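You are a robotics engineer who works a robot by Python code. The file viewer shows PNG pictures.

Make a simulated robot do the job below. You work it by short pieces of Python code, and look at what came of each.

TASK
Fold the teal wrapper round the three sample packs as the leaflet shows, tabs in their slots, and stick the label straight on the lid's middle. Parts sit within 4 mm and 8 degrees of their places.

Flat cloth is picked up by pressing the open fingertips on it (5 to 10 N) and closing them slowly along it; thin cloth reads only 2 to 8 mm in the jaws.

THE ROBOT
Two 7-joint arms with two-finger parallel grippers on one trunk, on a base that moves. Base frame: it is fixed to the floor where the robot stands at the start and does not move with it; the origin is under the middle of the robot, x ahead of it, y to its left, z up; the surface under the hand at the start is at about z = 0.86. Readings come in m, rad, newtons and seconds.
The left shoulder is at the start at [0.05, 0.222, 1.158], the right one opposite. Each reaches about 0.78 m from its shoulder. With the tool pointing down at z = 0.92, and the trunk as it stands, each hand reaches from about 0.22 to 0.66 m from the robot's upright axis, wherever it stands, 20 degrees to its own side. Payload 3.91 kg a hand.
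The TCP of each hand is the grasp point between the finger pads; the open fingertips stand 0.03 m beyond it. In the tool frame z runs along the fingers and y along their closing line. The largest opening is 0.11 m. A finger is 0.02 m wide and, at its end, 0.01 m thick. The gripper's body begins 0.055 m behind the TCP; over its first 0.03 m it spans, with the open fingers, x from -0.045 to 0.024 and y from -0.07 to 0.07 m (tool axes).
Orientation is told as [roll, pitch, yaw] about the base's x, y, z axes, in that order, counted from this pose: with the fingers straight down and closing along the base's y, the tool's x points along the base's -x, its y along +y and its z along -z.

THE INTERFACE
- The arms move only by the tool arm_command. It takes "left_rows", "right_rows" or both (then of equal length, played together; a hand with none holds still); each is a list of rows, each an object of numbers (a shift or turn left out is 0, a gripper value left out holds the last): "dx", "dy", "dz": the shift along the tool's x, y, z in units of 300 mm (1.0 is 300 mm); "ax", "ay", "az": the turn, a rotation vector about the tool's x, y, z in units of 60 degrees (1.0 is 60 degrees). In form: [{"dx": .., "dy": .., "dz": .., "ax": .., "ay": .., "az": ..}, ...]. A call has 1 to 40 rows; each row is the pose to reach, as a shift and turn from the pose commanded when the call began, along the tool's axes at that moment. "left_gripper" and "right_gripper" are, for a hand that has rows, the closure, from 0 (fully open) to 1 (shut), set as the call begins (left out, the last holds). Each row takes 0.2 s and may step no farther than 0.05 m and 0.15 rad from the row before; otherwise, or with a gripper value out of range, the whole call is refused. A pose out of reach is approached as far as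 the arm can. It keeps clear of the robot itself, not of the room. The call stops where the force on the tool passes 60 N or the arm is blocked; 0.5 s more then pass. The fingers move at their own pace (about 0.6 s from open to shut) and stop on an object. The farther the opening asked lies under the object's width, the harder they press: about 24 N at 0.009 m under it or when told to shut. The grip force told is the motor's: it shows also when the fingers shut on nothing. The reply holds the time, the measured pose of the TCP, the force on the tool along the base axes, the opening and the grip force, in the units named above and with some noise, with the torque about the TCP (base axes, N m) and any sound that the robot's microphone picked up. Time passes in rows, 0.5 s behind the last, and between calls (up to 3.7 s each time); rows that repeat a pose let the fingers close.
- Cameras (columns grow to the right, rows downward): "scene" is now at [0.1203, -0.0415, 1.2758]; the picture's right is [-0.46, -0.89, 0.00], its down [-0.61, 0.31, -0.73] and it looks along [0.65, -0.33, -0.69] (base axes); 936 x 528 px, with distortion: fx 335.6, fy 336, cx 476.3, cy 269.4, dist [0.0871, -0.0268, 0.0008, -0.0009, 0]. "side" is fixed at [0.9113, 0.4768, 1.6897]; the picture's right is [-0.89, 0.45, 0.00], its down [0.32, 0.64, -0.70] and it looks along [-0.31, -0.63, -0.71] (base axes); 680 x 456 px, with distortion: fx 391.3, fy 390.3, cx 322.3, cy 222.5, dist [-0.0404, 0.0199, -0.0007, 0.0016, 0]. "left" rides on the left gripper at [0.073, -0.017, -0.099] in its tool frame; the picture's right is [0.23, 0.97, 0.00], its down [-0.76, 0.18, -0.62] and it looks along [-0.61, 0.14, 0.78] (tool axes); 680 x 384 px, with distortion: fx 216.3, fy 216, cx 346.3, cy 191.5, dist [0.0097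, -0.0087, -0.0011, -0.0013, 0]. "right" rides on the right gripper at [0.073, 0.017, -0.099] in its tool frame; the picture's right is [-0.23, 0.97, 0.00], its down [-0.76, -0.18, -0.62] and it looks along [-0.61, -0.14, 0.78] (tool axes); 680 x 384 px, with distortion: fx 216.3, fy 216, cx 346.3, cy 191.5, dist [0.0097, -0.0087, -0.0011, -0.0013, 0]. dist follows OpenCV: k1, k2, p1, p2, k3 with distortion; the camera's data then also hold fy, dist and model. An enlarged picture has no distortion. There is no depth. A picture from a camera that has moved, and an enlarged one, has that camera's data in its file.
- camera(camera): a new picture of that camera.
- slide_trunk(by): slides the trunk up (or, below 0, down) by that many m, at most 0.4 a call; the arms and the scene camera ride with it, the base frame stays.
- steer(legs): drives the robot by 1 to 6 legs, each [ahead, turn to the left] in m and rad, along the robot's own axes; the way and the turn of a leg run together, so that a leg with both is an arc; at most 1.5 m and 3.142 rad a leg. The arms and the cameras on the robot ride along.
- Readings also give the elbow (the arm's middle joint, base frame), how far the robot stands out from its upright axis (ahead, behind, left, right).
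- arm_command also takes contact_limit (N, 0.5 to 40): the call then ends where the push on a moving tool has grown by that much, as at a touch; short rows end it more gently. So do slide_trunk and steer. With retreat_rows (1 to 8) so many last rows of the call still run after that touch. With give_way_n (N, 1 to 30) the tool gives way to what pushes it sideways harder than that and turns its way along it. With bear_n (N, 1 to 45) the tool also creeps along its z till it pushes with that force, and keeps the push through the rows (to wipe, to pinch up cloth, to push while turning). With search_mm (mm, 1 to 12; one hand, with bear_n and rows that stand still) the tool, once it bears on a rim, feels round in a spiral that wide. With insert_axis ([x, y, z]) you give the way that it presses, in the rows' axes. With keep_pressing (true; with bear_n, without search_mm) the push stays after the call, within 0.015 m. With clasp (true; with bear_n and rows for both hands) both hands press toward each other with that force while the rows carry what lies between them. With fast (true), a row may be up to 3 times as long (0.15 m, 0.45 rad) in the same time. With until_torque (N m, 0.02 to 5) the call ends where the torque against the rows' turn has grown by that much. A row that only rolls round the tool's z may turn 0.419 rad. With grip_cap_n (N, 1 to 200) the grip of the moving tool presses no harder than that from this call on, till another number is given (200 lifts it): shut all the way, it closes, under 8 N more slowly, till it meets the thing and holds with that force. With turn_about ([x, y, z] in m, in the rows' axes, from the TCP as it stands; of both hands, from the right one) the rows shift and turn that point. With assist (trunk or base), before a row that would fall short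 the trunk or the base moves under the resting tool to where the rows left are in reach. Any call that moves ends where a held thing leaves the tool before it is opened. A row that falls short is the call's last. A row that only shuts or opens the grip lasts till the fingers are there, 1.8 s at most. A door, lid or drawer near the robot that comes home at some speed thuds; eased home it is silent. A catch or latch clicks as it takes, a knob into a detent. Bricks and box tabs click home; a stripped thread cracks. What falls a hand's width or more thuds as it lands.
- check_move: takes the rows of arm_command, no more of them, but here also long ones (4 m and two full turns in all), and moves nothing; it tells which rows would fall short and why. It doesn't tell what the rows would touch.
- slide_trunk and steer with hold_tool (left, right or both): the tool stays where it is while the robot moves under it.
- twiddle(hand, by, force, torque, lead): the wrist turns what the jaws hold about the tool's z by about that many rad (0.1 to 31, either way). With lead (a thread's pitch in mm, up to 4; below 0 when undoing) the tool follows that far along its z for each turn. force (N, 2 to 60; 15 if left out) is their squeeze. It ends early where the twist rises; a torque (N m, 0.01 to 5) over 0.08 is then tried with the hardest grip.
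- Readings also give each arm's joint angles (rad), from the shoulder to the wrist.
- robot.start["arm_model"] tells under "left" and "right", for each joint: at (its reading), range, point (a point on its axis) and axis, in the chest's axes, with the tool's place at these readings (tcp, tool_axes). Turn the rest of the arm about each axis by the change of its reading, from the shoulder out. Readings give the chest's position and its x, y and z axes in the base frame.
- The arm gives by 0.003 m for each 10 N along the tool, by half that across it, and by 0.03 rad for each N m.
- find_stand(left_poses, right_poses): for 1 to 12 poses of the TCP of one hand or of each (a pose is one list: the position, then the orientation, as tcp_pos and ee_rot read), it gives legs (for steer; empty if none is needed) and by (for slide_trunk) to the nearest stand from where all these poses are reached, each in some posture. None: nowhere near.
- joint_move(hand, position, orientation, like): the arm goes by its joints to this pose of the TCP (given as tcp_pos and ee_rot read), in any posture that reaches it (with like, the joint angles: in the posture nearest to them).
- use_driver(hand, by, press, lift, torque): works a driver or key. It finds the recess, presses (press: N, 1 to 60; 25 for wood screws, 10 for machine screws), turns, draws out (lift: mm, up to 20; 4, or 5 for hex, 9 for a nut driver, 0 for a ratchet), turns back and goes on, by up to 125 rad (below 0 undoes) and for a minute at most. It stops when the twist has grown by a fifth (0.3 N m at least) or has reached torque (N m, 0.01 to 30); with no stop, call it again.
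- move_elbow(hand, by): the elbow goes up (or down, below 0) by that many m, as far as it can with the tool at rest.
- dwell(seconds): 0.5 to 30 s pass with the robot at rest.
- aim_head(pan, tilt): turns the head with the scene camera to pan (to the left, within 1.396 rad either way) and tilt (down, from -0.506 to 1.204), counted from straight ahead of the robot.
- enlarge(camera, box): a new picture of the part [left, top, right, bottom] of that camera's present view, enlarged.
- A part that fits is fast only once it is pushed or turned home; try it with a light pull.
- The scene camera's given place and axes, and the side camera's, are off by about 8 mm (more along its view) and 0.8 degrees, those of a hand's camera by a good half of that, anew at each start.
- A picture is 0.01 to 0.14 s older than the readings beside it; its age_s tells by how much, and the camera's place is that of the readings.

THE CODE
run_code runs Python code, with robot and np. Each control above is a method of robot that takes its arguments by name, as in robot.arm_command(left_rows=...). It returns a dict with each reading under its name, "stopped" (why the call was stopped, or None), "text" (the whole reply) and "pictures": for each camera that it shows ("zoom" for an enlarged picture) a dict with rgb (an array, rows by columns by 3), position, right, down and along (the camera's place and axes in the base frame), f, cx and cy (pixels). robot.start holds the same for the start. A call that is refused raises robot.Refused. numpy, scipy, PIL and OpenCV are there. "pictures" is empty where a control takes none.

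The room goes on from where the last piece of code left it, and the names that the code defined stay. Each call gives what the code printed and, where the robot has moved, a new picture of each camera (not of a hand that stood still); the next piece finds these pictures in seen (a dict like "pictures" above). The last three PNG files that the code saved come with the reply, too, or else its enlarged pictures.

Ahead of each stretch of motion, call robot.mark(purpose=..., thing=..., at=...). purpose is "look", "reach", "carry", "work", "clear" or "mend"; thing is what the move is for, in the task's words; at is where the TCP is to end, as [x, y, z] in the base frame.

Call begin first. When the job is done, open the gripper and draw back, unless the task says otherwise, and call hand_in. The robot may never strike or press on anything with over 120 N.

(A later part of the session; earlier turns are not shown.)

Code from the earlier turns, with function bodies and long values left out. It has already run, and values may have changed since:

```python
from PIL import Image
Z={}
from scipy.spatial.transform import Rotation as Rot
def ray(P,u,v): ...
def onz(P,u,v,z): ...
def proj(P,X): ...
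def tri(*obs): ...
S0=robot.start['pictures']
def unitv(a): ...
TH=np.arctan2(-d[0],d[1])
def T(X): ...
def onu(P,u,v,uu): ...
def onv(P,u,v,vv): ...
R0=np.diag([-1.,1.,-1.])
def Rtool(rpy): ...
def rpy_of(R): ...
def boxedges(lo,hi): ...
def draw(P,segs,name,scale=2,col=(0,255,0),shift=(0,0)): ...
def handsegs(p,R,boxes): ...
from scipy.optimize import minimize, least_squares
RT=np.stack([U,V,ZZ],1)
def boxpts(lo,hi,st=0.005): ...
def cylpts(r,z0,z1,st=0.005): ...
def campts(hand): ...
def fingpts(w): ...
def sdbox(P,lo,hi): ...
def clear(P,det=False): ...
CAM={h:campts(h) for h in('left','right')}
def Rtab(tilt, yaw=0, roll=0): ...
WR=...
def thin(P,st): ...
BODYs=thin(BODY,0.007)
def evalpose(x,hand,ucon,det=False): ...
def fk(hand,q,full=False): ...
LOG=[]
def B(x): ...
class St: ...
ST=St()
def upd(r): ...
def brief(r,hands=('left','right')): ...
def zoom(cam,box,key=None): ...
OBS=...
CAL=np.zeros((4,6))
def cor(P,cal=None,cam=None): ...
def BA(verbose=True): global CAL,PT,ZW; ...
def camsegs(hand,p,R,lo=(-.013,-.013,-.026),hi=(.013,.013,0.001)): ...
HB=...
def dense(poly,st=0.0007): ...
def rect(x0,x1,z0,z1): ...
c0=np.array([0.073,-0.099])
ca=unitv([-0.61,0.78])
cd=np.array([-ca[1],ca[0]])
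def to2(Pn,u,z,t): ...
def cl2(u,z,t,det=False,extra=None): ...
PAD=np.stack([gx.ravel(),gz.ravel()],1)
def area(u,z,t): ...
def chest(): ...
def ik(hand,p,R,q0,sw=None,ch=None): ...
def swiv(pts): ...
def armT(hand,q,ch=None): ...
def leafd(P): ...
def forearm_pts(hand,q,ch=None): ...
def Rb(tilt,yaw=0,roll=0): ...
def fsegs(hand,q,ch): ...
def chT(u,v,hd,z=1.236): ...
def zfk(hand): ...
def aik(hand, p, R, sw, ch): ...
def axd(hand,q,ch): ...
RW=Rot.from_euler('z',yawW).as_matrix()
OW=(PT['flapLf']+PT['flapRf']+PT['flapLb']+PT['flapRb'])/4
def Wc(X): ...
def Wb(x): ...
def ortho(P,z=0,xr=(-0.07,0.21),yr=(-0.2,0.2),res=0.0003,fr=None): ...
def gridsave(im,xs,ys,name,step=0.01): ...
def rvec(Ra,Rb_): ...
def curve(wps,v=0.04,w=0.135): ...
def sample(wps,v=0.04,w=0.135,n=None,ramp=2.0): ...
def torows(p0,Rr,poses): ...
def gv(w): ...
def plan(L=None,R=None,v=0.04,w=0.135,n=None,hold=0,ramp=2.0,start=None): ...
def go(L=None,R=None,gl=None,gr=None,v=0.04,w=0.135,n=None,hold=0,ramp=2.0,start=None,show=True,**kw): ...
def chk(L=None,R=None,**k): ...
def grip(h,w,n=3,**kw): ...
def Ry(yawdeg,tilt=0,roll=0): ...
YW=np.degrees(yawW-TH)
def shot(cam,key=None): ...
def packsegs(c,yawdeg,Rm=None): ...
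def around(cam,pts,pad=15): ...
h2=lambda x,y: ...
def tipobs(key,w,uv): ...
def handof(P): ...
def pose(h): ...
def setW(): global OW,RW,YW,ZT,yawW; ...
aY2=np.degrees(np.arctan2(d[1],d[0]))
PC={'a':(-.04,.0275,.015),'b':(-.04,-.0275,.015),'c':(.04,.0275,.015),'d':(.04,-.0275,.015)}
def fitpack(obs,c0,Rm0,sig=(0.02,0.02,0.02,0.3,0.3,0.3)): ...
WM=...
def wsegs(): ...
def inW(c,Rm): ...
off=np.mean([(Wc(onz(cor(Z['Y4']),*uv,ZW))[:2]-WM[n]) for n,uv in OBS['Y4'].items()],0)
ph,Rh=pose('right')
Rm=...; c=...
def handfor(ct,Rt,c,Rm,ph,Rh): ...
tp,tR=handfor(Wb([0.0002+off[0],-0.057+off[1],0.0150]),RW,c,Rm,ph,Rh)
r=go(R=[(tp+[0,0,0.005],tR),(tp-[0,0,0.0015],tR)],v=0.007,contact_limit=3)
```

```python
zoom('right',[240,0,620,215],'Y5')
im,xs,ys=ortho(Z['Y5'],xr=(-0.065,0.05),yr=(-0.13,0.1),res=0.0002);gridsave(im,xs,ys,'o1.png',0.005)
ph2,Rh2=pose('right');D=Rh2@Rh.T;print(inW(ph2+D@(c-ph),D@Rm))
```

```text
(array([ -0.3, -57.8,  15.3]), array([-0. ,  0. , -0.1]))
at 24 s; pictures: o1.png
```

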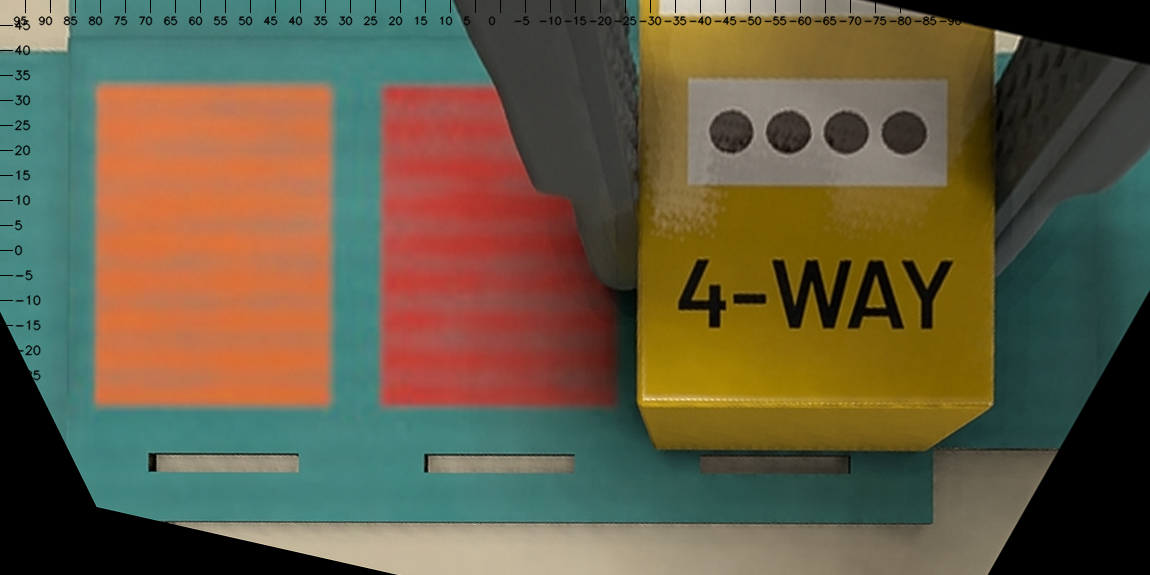

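```python
c_,C=chest();pr=c_+C@np.array([0.33,-0.24,0]);pr[2]=1.13
robot.mark(purpose='clear',thing='yellow sample pack',at=list(pr))
grip('right',0.072,n=1)
p,R=pose('right')
r=go(R=[(p+[0,0,0.045],R),(pr,Ry(-15))])
sc=cor(dict(S0['scene'],cam='scene'));sd=cor(dict(S0['side'],cam='side'));lc=cor(Z['L0'])
print('left wall',T(onz(sc,220,405,0)),T(onz(sc,158,527,0)),T(onz(lc,450,140,0)),T(onz(lc,625,0,0)))
print('stand',T(onz(sd,655,288,0)),T(onz(sd,668,310,0)),'cage',T(onz(sd,540,243,0)),T(onz(sd,679,240,0)))
```

```text
t 24.2 stopped: None
right T [ 0.5012 -0.2463  0.8959] rot [-0.002, 0.001, -0.572] F [0.2, -1.0, -1.5] M [-0.01, -0.01, 0.03] w 0.0722 gf 0.0 elb [ 0.3238 -0.4617  1.1642]
  > right joints allow a turn about the tool's z of: [5.585, -1.047]
  > stops so far: 1
t 26.5 stopped: None
right T [ 0.4284 -0.3241  1.1312] rot [-0.002, -0.004, -0.689] F [-0.3, 0.8, 0.9] M [-0.02, 0.01, 0.0] w 0.0722 gf 0.1 elb [ 0.215  -0.5075  1.2619]
  > right joints allow a turn about the tool's z of: [5.061, -0.873]
  > stops so far: 1
  err mm [0.1 2.  0.9] deg [-0.2  -0.29  0.38] q [1.733, 1.141, -1.428, 2.239, -1.339, 1.754, -2.1]
left wall [0.7551 0.9446 0.    ] [0.3989 0.9402 0.    ] [0.3888 0.9456 0.    ] [-0.4923  0.9826  0.    ]
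stand [-1.1626 -0.3115  0.    ] [-1.1444 -0.1784  0.    ] cage [-0.6822 -0.6433  0.    ] [-1.52   -0.6418  0.    ]
at 26 s; pictures: scene, right, side
```

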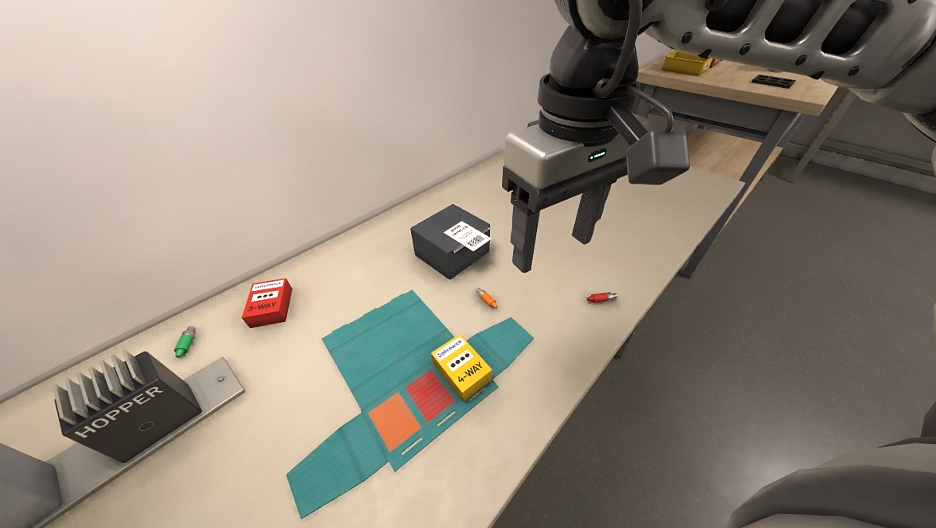

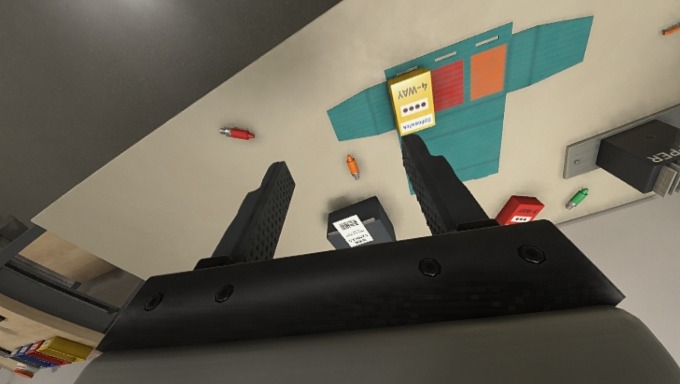

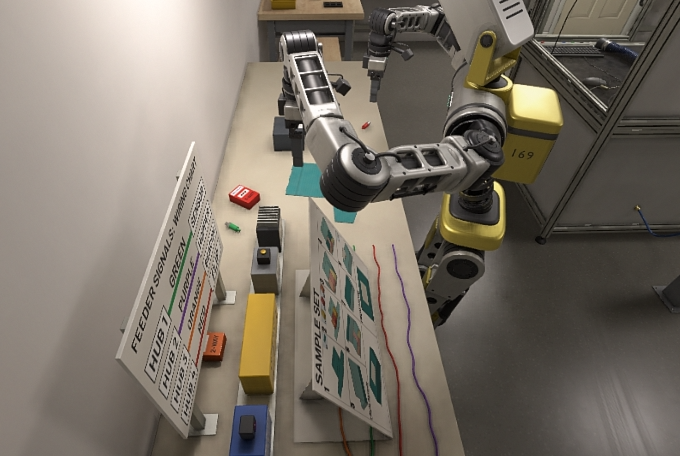

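```python
def basepose():
    x,y,h=ST.r['robot x, y, heading'];t=T(np.array([x,y,0]));return np.array([t[0],t[1],h-TH])
def simlegs(s0,legs,n=15):
    out=[np.array(s0,float)]
    for a,t in legs:
        for i in range(n):
            u,v,h=out[-1];hm=h+t/n/2;out.append(np.array([u+a/n*np.cos(hm),v+a/n*np.sin(hm),h+t/n]))
    return np.array(out)
def front(S): return S[:,0]+0.1*abs(np.cos(S[:,2]))+0.2*abs(np.sin(S[:,2]))
def planlegs(goal,n=3,tries=40,lim=0.353,extra=None):
    s0=basepose();best=None;rng=np.random.default_rng(1)
    cost=lambda x:np.sqrt(x[0::2]**2+(0.17*x[1::2])**2+1e-6).sum()
    cons=[{'type':'eq','fun':lambda x:simlegs(s0,x.reshape(-1,2))[-1]-goal},{'type':'ineq','fun':lambda x:np.maximum(lim,0)-front(simlegs(s0,x.reshape(-1,2))[2:])}]
    if extra: cons.append({'type':'ineq','fun':lambda x:extra(simlegs(s0,x.reshape(-1,2)))})
    for i in range(tries):
        s=minimize(cost,rng.uniform(-1,1,2*n)*np.tile([.4,1.2],n),constraints=cons,method='SLSQP')
        if s.success and(best is None or s.fun<best.fun): best=s
    return best.x.reshape(-1,2),best.fun
print(basepose(),front(basepose()[None]))
for n in(2,3):
    legs,cst=planlegs(np.array([0.168,0.32,np.radians(-25)]),n,25,lim=0.350);print(legs,cst);S=simlegs(basepose(),legs);print(S[::5]*[1,1,57.3],front(S).max())
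```

```text
[ 0.1951  0.0127 -0.3375] [0.3556]
[[-0.6362 -2.3524]
 [ 0.239   2.2536]] 1.2030325887287276
[[   0.1951    0.0127  -19.3367]
 [   0.0408    0.1506  -64.2683]
 [   0.029     0.3571 -109.1998]
 [   0.1665    0.5117 -154.1313]
 [   0.1138    0.4544 -111.0882]
 [   0.1144    0.3765  -68.045 ]
 [   0.168     0.32    -25.0018]] 0.3556397319686999
[[-0.3022 -1.6822]
 [-0.138   0.7174]
 [ 0.101   0.866 ]] 0.7787606620145588
[[   0.1951    0.0127  -19.3367]
 [   0.114     0.0703  -51.4664]
 [   0.076     0.1622  -83.596 ]
 [   0.0926    0.2602 -115.7257]
 [   0.1075    0.3037 -102.0241]
 [   0.1116    0.3494  -88.3225]
 [   0.1048    0.3948  -74.6209]
 [   0.1183    0.3641  -58.0812]
 [   0.1399    0.3384  -41.5415]
 [   0.168     0.32    -25.0018]] 0.3556397319686999
at 26 s; pictures: none, as the robot has not moved
```

```python
def ex(S): return np.concatenate([[0.352-0.022-front(S[8:38]).max()],[S[:,2].min()+np.radians(100)]])
legs,cst=planlegs(np.array([0.168,0.32,np.radians(-25)]),3,25,lim=0.352,extra=ex);print(legs,cst);S=simlegs(basepose(),legs);print(S[::5]*[1,1,57.3],front(S)[::3])
robot.mark(purpose='reach',thing='orange sample pack',at=list(B([0.825,0.396,0.905])))
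r=upd(robot.steer(legs=[[float(a),float(t)] for a,t in legs]));brief(r);print(basepose()*[1,1,57.3])
```

```text
[[-0.2468 -1.4079]
 [-0.2256  0.3201]
 [ 0.1471  0.9889]] 0.7992548804893835
[[   0.1951    0.0127  -19.3367]
 [   0.1265    0.0568  -46.2269]
 [   0.0853    0.1272  -73.1172]
 [   0.0804    0.2086 -100.0074]
 [   0.0895    0.2832  -93.8934]
 [   0.0906    0.3584  -87.7795]
 [   0.0837    0.4332  -81.6656]
 [   0.0986    0.3868  -62.7777]
 [   0.1277    0.3476  -43.8898]
 [   0.168     0.32    -25.0018]] [0.3556 0.3489 0.3345 0.3138 0.2883 0.2948 0.2966 0.2948 0.2928 0.2963 0.2961 0.3128 0.3263 0.3361 0.3418 0.3432]
t 34.3 stopped: None
left T [0.6326 0.341  1.218 ] rot [0.0, 0.004, -0.717] F [-0.1, 0.2, -0.3] M [0.01, -0.04, 0.01] w 0.11 gf 0.1 elb [0.5842 0.6102 1.3153]
right T [ 0.3662 -0.0415  1.1294] rot [0.001, -0.003, -0.812] F [-1.1, -0.1, 0.1] M [0.01, -0.02, 0.01] w 0.0722 gf 0.0 elb [ 0.1352 -0.1981  1.2609]
  > stops so far: 1
  > cut short: leg 1
[  0.1746   0.3177 -26.3846]
at 34 s; pictures: scene, right, left, side
```

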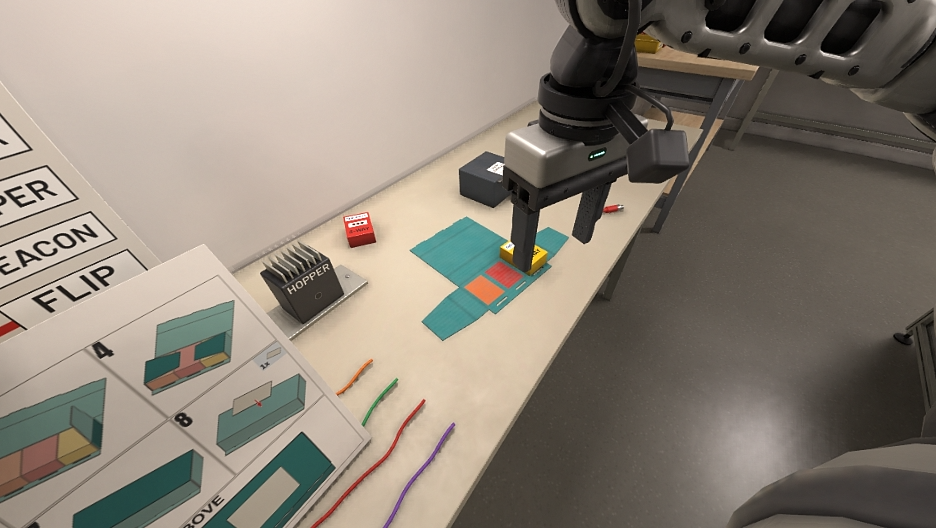

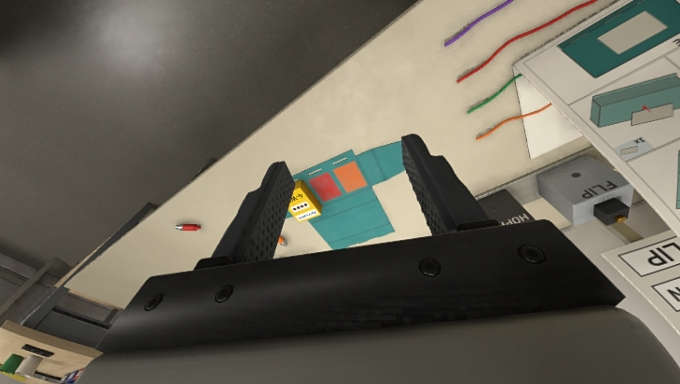

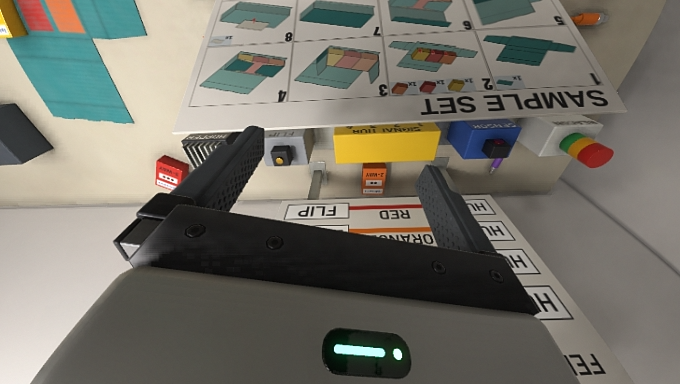

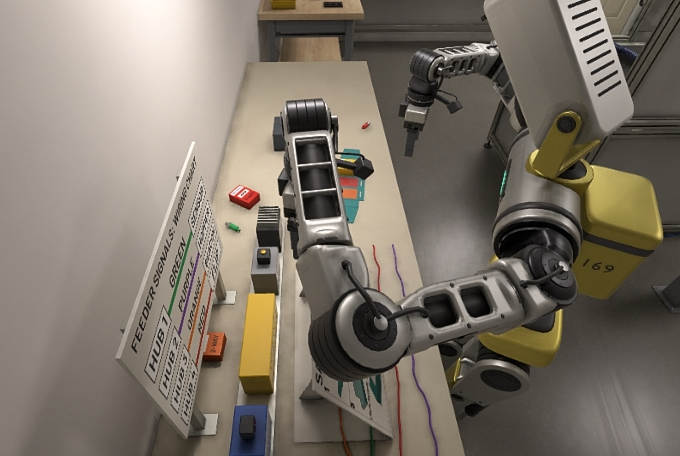

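```python
P=zoom('left',[170,0,630,135],'LL');Image.fromarray(P['rgb'][::-1,::-1]).resize((1360,2*P['rgb'].shape[0]),Image.BICUBIC).save('leaf.png')
P=zoom('left',[275,115,455,240],'L3a')
def obsegs():
    bs=[((.716,.3125,.866),(.775,.5025,.958)),((.8426,.198,.986),(.8486,.618,1.27))]
    return [(B(a),B(b)) for lo,hi in bs for a,b in boxedges(lo,hi)]
cO=B([0.8735,0.3945,0.873]);aO=-2.5
draw(cor(Z['L3a']),obsegs()+packsegs(cO,aO),'l3.png')
P=zoom('left',[345,150,405,205],'L3b');draw(cor(Z['L3b']),packsegs(cO,aO),'l4.png',scale=1)
```

```text
at 34 s; pictures: leaf.png, l3.png, l4.png
```

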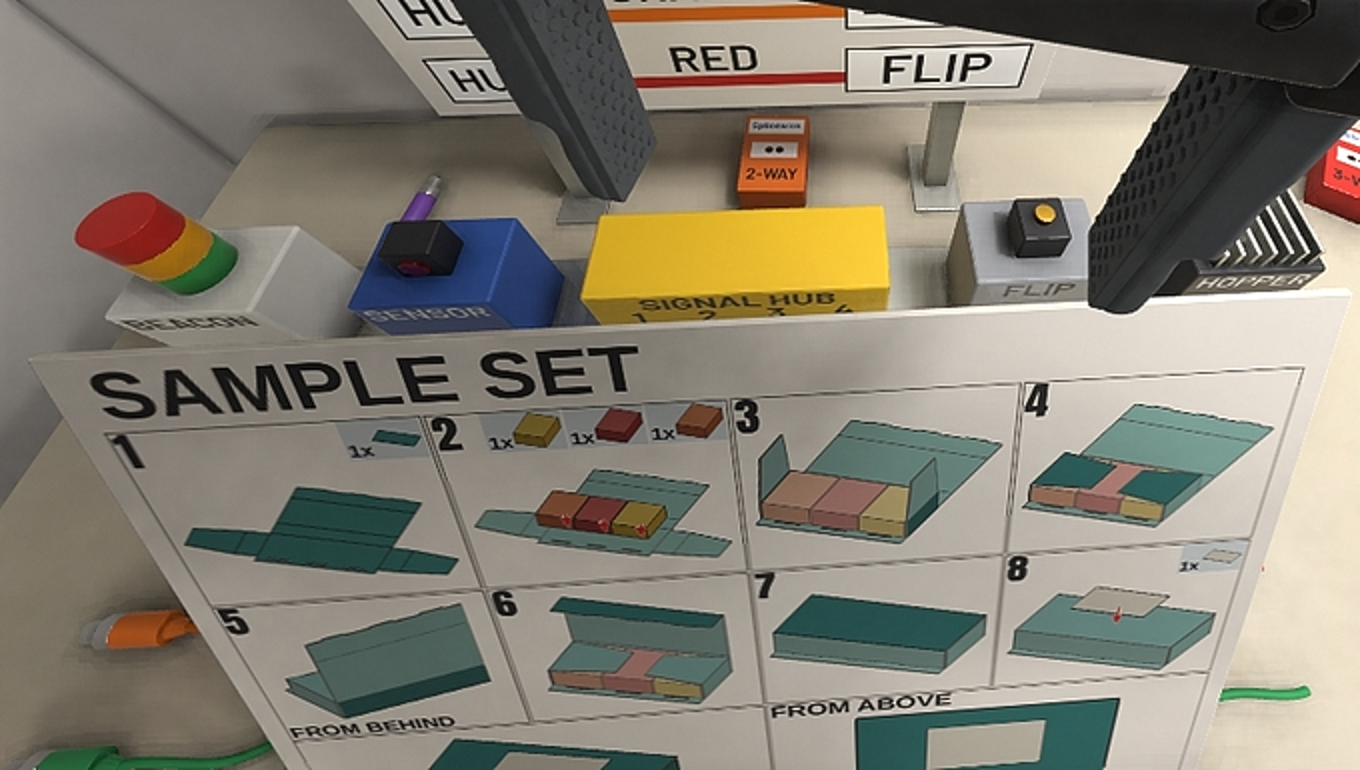

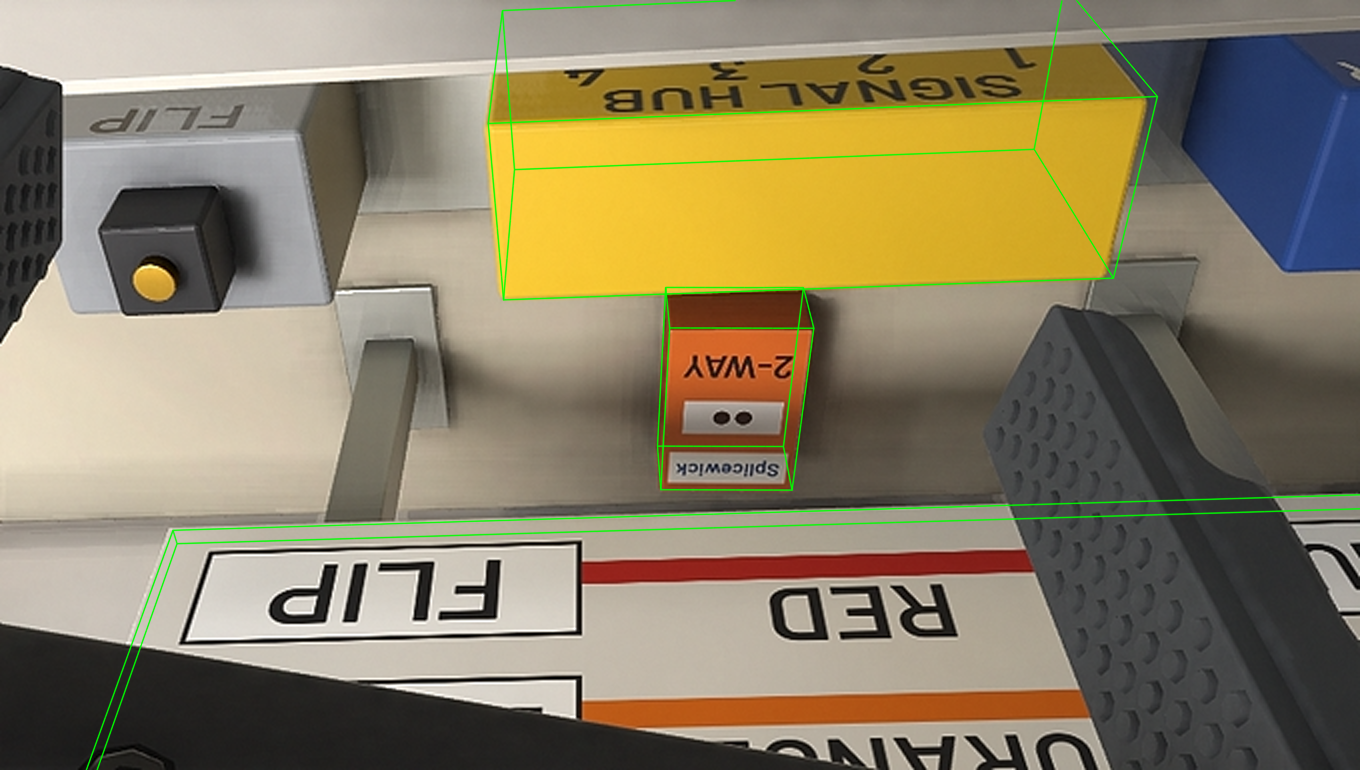

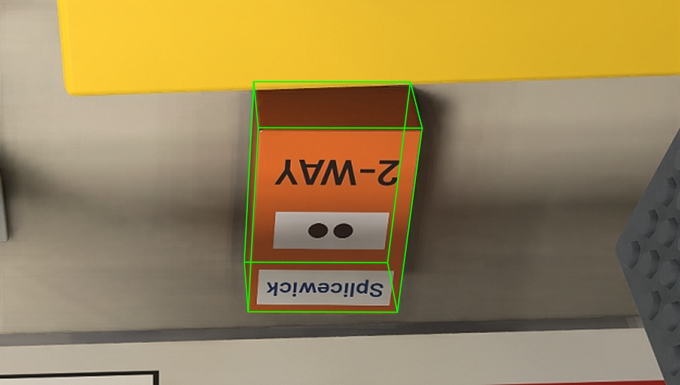

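```python
def swnow(h): return np.degrees(swiv(fk(h,ST.r[h+'_joint angles'],True)[2]))
print([round(np.degrees(swiv(fk('right',l['right_joint angles'],True)[2]))) for l in LOG],swnow('left'))
wp=[(B([0.735,0.385,1.175]),Ry(-6,3)),(B([0.778,0.394,1.10]),Ry(-1,8)),(B([0.790,0.3955,1.025]),Ry(0,12))]
a=sample([pose('left')]+wp,0.03)
for p,R in a:
    Pw=(np.vstack([BODYs,CAM['left'],fingpts(0.11),WR])@R.T+p)@RT
    q=[q for q,m in aik('left',p,R,np.radians(swnow('left')),chest()) if q[5]>0 and q[1]<1.57][0]
    print(T(p),round(clear(Pw),3),leafd(Pw).min().round(3),axd('left',q,None).round(3))
chk(L=wp,v=0.03)
```

```text
[-83, -78, -88, -88, -94] 92.93900391643827
[0.639  0.3432 1.2179] 0.156 0.059 0.2
[0.6583 0.3521 1.2147] 0.138 0.056 0.198
[0.6834 0.3633 1.2068] 0.114 0.053 0.195
[0.7073 0.3736 1.195 ] 0.091 0.062 0.189
[0.7296 0.3828 1.1796] 0.07 0.078 0.181
[0.7488 0.3893 1.1596] 0.053 0.097 0.17
[0.7639 0.3922 1.1355] 0.04 0.093 0.155
[0.7752 0.3936 1.1093] 0.031 0.072 0.14
[0.7825 0.3947 1.0816] 0.026 0.053 0.122
[0.7878 0.3955 1.0535] 0.022 0.033 0.105
[0.7898 0.3956 1.0322] 0.022 0.029 0.091
[0.79   0.3955 1.025 ] 0.022 0.031 0.086
every row is in reach
at 34 s; pictures: scene, side
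```

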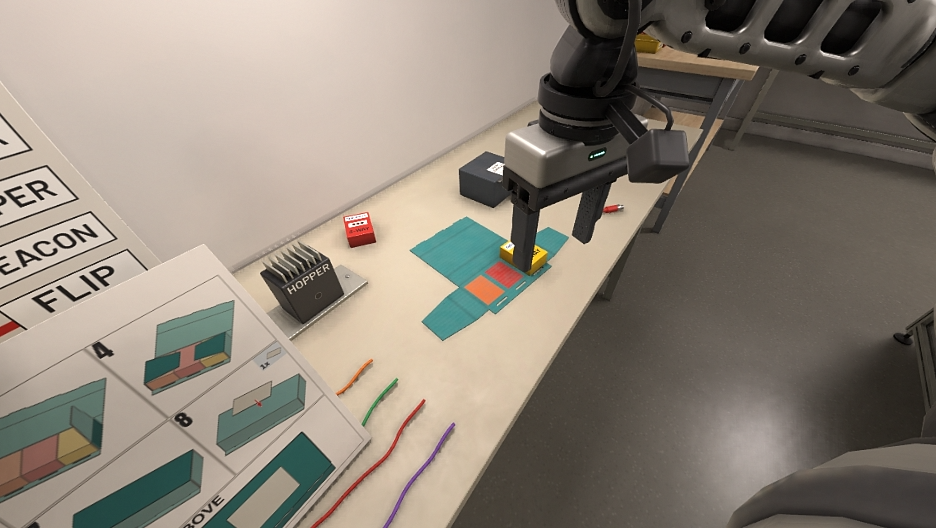

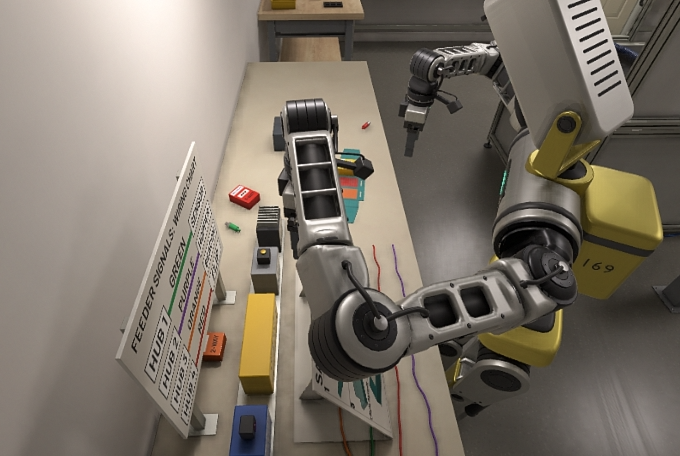

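```python
r=upd(robot.move_elbow(hand='left',by=0.10));brief(r,['left']);print(swnow('left'),r['left_joint angles'])
r=go(L=wp,gl=0.076,v=0.03);print(swnow('left'),axd('left',r['left_joint angles'],None))
P=zoom('left',[200,20,520,260],'L4a');draw(cor(P),obsegs()+packsegs(cO,aO),'l3.png')
```

```text
t 36.0 stopped: None
left T [0.6327 0.3414 1.2184] rot [-0.002, 0.005, -0.717] F [0.0, 0.1, -0.1] M [0.01, 0.04, -0.03] w 0.11 gf 0.1 elb [0.532  0.6117 1.4148]
  > stops so far: 1
63.645495250853585 [2.524, 0.771, -2.239, 1.82, -0.935, 1.511, -2.162]
t 38.7 stopped: None
left T [0.7902 0.395  1.0252] rot [0.003, -0.213, -0.44] F [0.2, 1.0, 0.7] M [0.01, 0.02, -0.01] w 0.0759 gf 0.1 elb [0.5867 0.6181 1.2906]
  > left joints allow a turn about the tool's z of: [0.873, -5.061]
  > stops so far: 1
  err mm [-0.4  0.5  1.8] deg [-0.03 -0.2  -0.18] q [1.913, 0.923, -2.152, 1.56, -1.548, 1.168, -2.077]
69.36429563074533 0.13161396835247202
at 39 s; pictures: scene, left, side, l3.png
```

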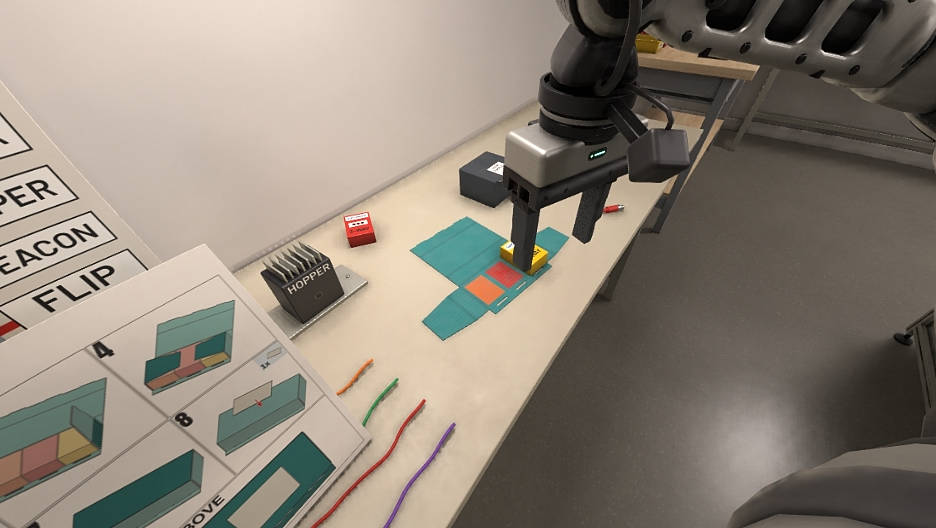

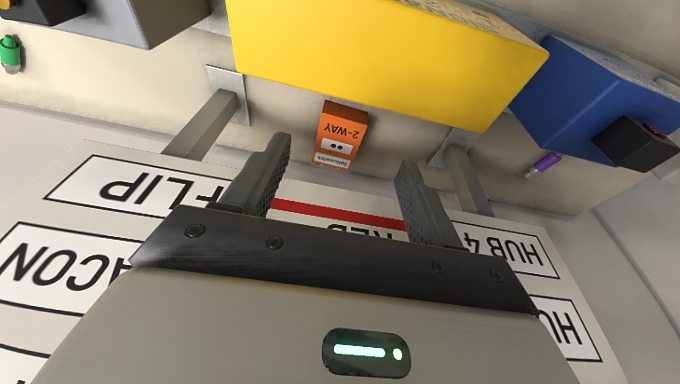

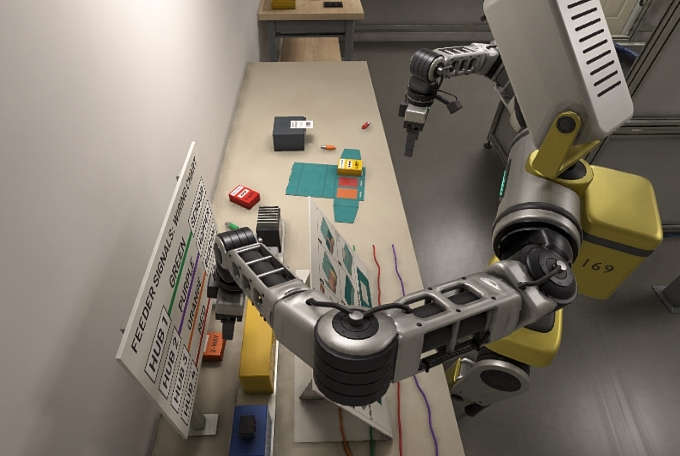

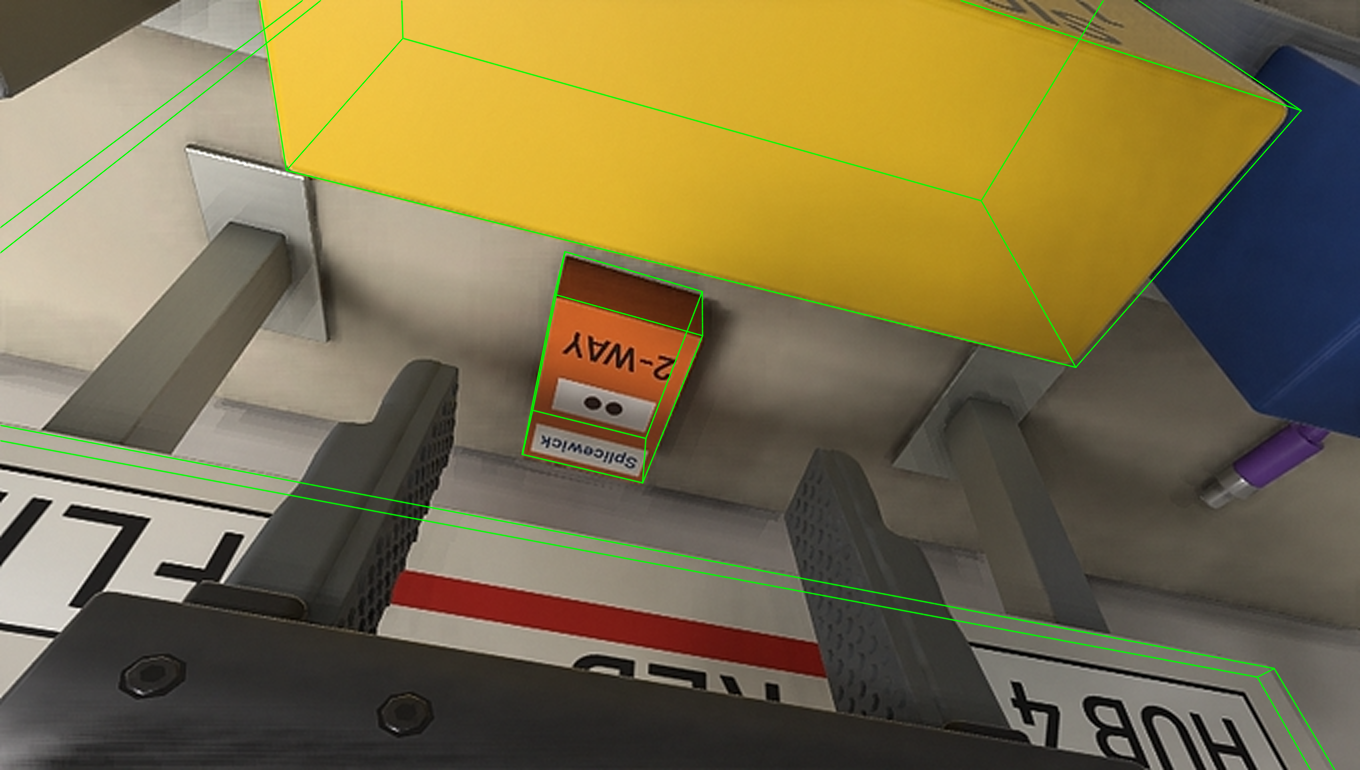

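```python
OBS['L3a']=dict(chBR=h2(172,529),fBR=h2(207,553),fBL=h2(581,542),fTL=h2(581,634),fTR=h2(180,645),ybBR=h2(504,298),ybFR=h2(489,124),Oa=h2(813,328),Ob=h2(669,329),ftFR=h2(335,289))
OBS['L4a']=dict(ybBR=h2(288,170),Oa=h2(702,335),Ob=h2(556,296),Ob0=h2(566,256),ftFR=h2(186,147))
BA(False);setW()
for n in('chBR','fBL','ybBR','ybFR','Oa','Ob','Ob0','leafTR'): print(n,T(PT[n]))
print(ZW,CAL[2]*1e3)
CU,CZ=T(PT['chBR'])[[0,2]];BU,BZ=T(PT['ybBR'])[[0,2]]+0.0005;PU=(T(PT['Oa'])[0]+T(PT['Ob'])[0])/2;PZ=ZT+0.03
O2={'chart':((CU,CZ),(1.2,1.5)),'ybox':((.715,.8),(BU,BZ)),'rail':((.707,.8),(.784,.866))}
H2={'fing':dense(rect(-.0105,.0105,-.055,.03)),'body':dense(rect(-.0232,.0232,-.103,-.055)),'motor':dense(rect(-.045,-.02,-.098,-.058)),
    'cam':dense([c0+ca*a+cd*b for a,b in rect(-.027,-.002,-.012,.012)]),'ring':dense(rect(-.04,.04,-.16,-.112))}
def area(u,z,t):
    q=to2(PAD,u,z,t);return ((q[:,0]>PU+0.001)&(q[:,1]<PZ)).sum()*0.25
cands=[]
for t in np.radians(np.arange(15,27,1.)):
    for u in np.arange(0.814,0.830,0.0005):
        for z in np.arange(0.899,0.912,0.001):
            a=area(u,z,t)
            if a>30: cands.append((cl2(u,z,t),a,u,z,t))
cands=np.array(cands)
for c in (0.001,0.0015,0.002,0.0025,0.003):
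    s=cands[cands[:,0]>=c]
    if len(s):
        b=s[np.argmax(s[:,1])];print(c,b[:4],np.degrees(b[4]),'corner',to2(np.array([[-.01,.03]]),*b[2:])[0],cl2(*b[2:],det=True))
```

```text
chBR [0.8428 0.198  0.9856]
fBL [0.8428 0.3345 0.9981]
ybBR [0.7749 0.3128 0.9579]
ybFR [0.7168 0.3123 0.9554]
Oa [0.8352 0.4237 0.8882]
Ob [0.8331 0.3691 0.888 ]
Ob0 [0.8333 0.3698 0.8598]
leafTR [0.6341 0.1722 1.1212]
0.8601170464035962 [  0.7624  -0.3197  -2.5569  -7.1505  -3.0873 -10.4353]
0.001 [  0.001 116.75    0.826   0.903] 23.0 corner [0.8469 0.8793] {('body', 'ybox'): np.float64(1.8), ('motor', 'chart'): np.float64(2.8), ('cam', 'ybox'): np.float64(1.0)}
0.0015 [  0.0015 108.5      0.826    0.904 ] 23.0 corner [0.8469 0.8803] {('body', 'ybox'): np.float64(2.2), ('motor', 'chart'): np.float64(2.4), ('cam', 'ybox'): np.float64(1.5)}
0.002 [ 0.002 99.75   0.825  0.903] 22.0 corner [0.8455 0.8789] {('body', 'ybox'): np.float64(2.1), ('motor', 'chart'): np.float64(2.5), ('cam', 'ybox'): np.float64(2.0)}
at 39 s; pictures: none, as the robot has not moved
```

```python
vO=0.3955
def tp2(u,z,t,v=None,yaw=0): return (B([u,vO if v is None else v,z]),Ry(yaw,t))
def st2(p,R):
    t=T(p);zz=R[:,2]@RT;return t[0],t[2],np.arctan2(zz[0],-zz[2])
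wp=[tp2(0.7995,0.98,17),tp2(0.8085,0.945,21),tp2(0.816,0.9235,22)]
for p,R in sample([pose('left')]+wp,0.012):
    q=[q for q,m in aik('left',p,R,np.radians(70),chest()) if q[5]>0 and q[1]<1.57][0]
    print(T(p),cl2(*st2(p,R),det=True),axd('left',q,None).round(3))
for sw in(75,70,65,60,55,50):
    q,m=[(q,m) for q,m in aik('left',*tp2(0.825,0.9035,22),np.radians(sw),chest()) if q[5]>0 and q[1]<1.57][0];print(sw,axd('left',q,None).round(3),m.min().round(2),armT('left',q)[0][3])
    q,m=[(q,m) for q,m in aik('left',*pose('left'),np.radians(sw),chest()) if q[5]>0 and q[1]<1.57][0];print('   now',m.min().round(2),armT('left',q)[0][3])
```

```text
[0.7902 0.3959 1.0238] {} 0.128
[0.7919 0.3958 1.0151] {} 0.121
[0.7943 0.3957 1.0035] {} 0.112
[0.7968 0.3956 0.9919] {} 0.103
[0.7994 0.3955 0.9804] {} 0.094
[0.8021 0.3955 0.9688] {} 0.085
[0.805  0.3955 0.9573] {} 0.077
[0.8082 0.3955 0.9459] {} 0.069
[0.8119 0.3955 0.9346] {('motor', 'chart'): np.float64(10.3)} 0.063
[0.8149 0.3955 0.9263] {('body', 'ybox'): np.float64(10.3), ('motor', 'chart'): np.float64(7.7)} 0.058
[0.816  0.3955 0.9235] {('body', 'ybox'): np.float64(7.4), ('motor', 'chart'): np.float64(6.8)} 0.057
75 0.04 0.71 [0.5946 0.6048 1.1989]
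   now 0.56 [0.5856 0.6257 1.2743]
70 0.048 0.58 [0.5983 0.5993 1.2125]
   now 0.43 [0.5853 0.6206 1.2904]
65 0.056 0.45 [0.6015 0.5926 1.2257]
   now 0.3 [0.5847 0.6141 1.3059]
60 0.062 0.34 [0.6043 0.5847 1.2384]
   now 0.18 [0.5837 0.6063 1.3208]
55 0.067 0.23 [0.6066 0.5758 1.2505]
   now 0.08 [0.5825 0.5973 1.335 ]
50 0.071 0.12 [0.6085 0.5659 1.2618]
   now -0.02 [0.5809 0.5872 1.3483]
at 39 s; pictures: none, as the robot has not moved
```

```python
r=upd(robot.move_elbow(hand='left',by=0.035));print(r['stopped'],swnow('left'),r['left_joint angles'])
r=go(L=wp,v=0.012,contact_limit=4);print(swnow('left'),axd('left',r['left_joint angles'],None),st2(*pose('left')),cl2(*st2(*pose('left')),det=True))
p,R=pose('left')
P=zoom('side',[170,255,330,385],'S5');draw(cor(P),handsegs(p,R,HB[2:])+obsegs(),'s5.png')
P=zoom('left',[200,60,520,260],'L5a');draw(cor(P),obsegs()[:12]+packsegs(cO,aO),'l3.png')
```

```text
None 60.68862248808824 [2.039, 0.857, -2.361, 1.56, -1.44, 1.056, -2.084]
t 44.5 stopped: None
left T [0.8157 0.3951 0.922 ] rot [0.004, -0.378, -0.434] F [0.4, 0.5, 1.2] M [0.0, 0.01, 0.0] w 0.0759 gf 0.0 elb [0.5994 0.5944 1.2449]
  > left joints allow a turn about the tool's z of: [1.047, -5.061]
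  > stops so far: 1
  err mm [-0.7  0.1 -1.5] deg [0.24 0.42 0.26] q [1.691, 0.846, -2.222, 1.482, -1.85, 0.871, -1.862]
61.989520554251214 0.0665010481782546 (np.float64(0.8152797481014512), np.float64(0.921967827694783), np.float64(0.3766820505245173)) {('body', 'ybox'): np.float64(6.2), ('motor', 'chart'): np.float64(7.0)}
at 45 s; pictures: scene, left, side, s5.png, l3.png
```

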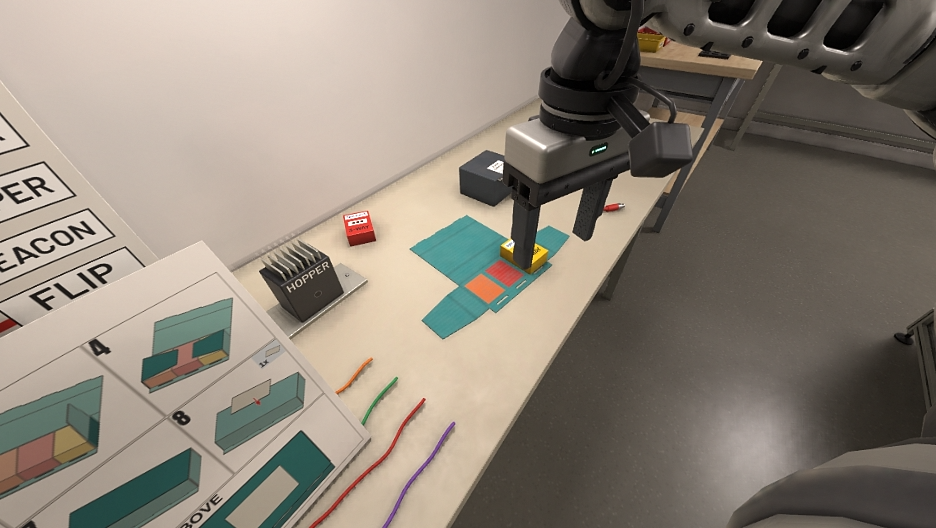

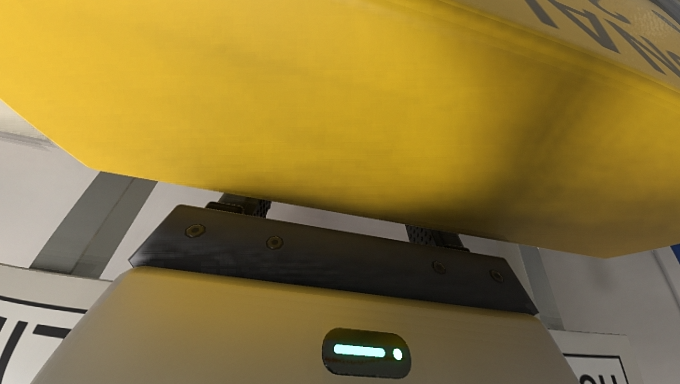

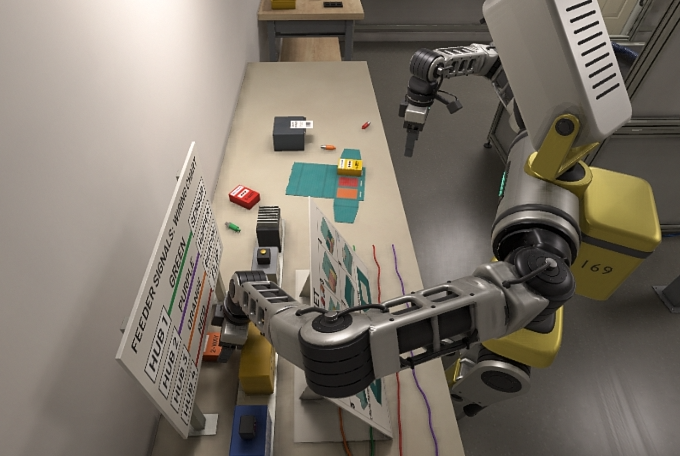

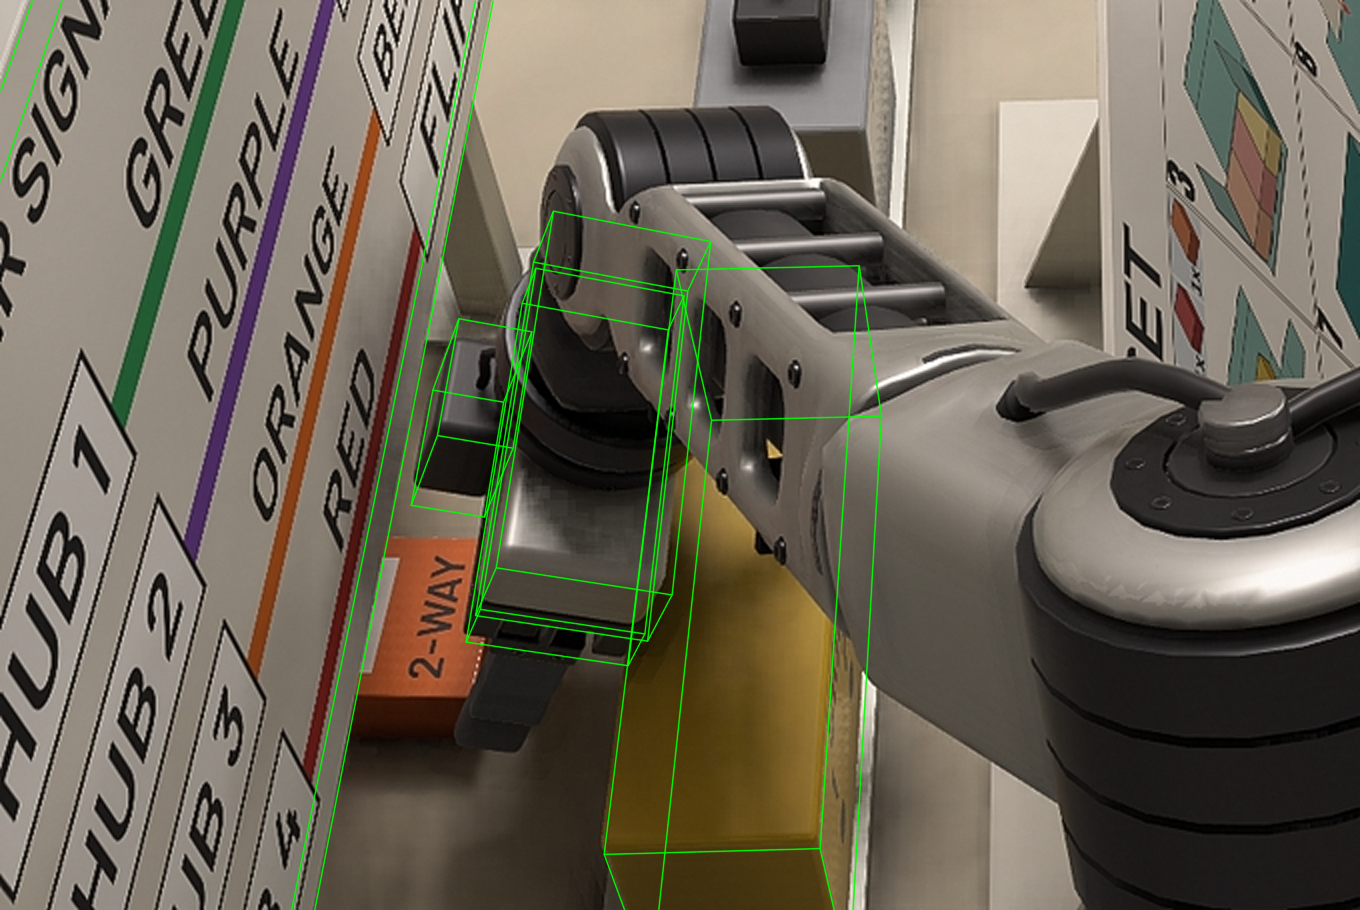

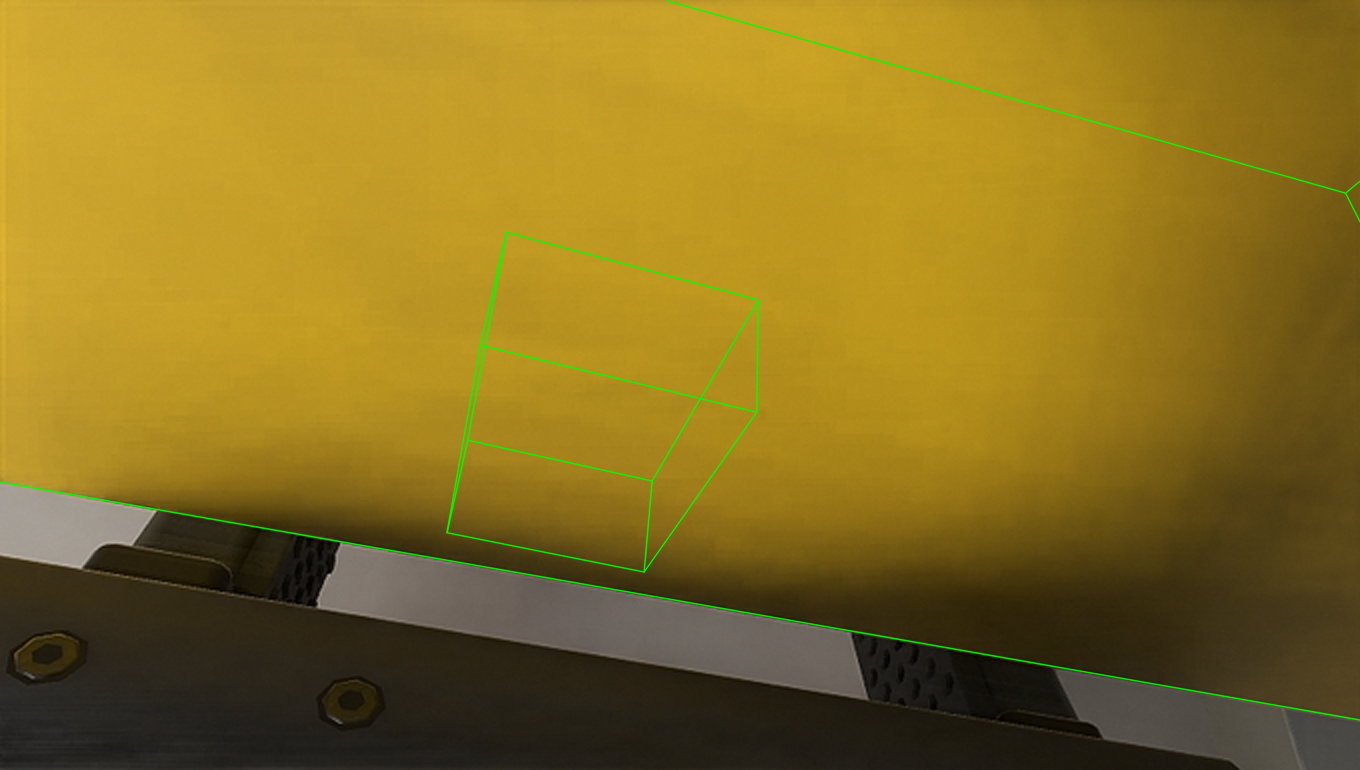

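```python
r=go(L=[tp2(0.8215,0.912,22),tp2(0.825,0.9037,22)],v=0.004,contact_limit=3)
s=st2(*pose('left'));print(swnow('left'),s,np.degrees(s[2]),cl2(*s,det=True),area(*s))
P=zoom('side',[190,300,270,375],'S6')
```

```text
t 46.5 stopped: None
left T [0.8259 0.3948 0.9037] rot [-0.004, -0.384, -0.438] F [-0.5, -0.2, -0.3] M [0.02, 0.0, 0.03] w 0.0759 gf 0.0 elb [0.6033 0.5858 1.2334]
  > left joints allow a turn about the tool's z of: [1.047, -5.061]
  > stops so far: 1
  err mm [-1.1 -2.2  0.4] deg [-0.21  0.03 -0.26] q [1.634, 0.817, -2.215, 1.407, -1.847, 0.815, -1.888]
60.818642408815286 (np.float64(0.8238979232743184), np.float64(0.9041369295564491), np.float64(0.3834204916696244)) 21.968375951500416 {('body', 'ybox'): np.float64(1.5), ('motor', 'chart'): np.float64(3.0), ('cam', 'ybox'): np.float64(3.5)} 79.0
at 47 s; pictures: scene, left, side, 135_zoom.png
```

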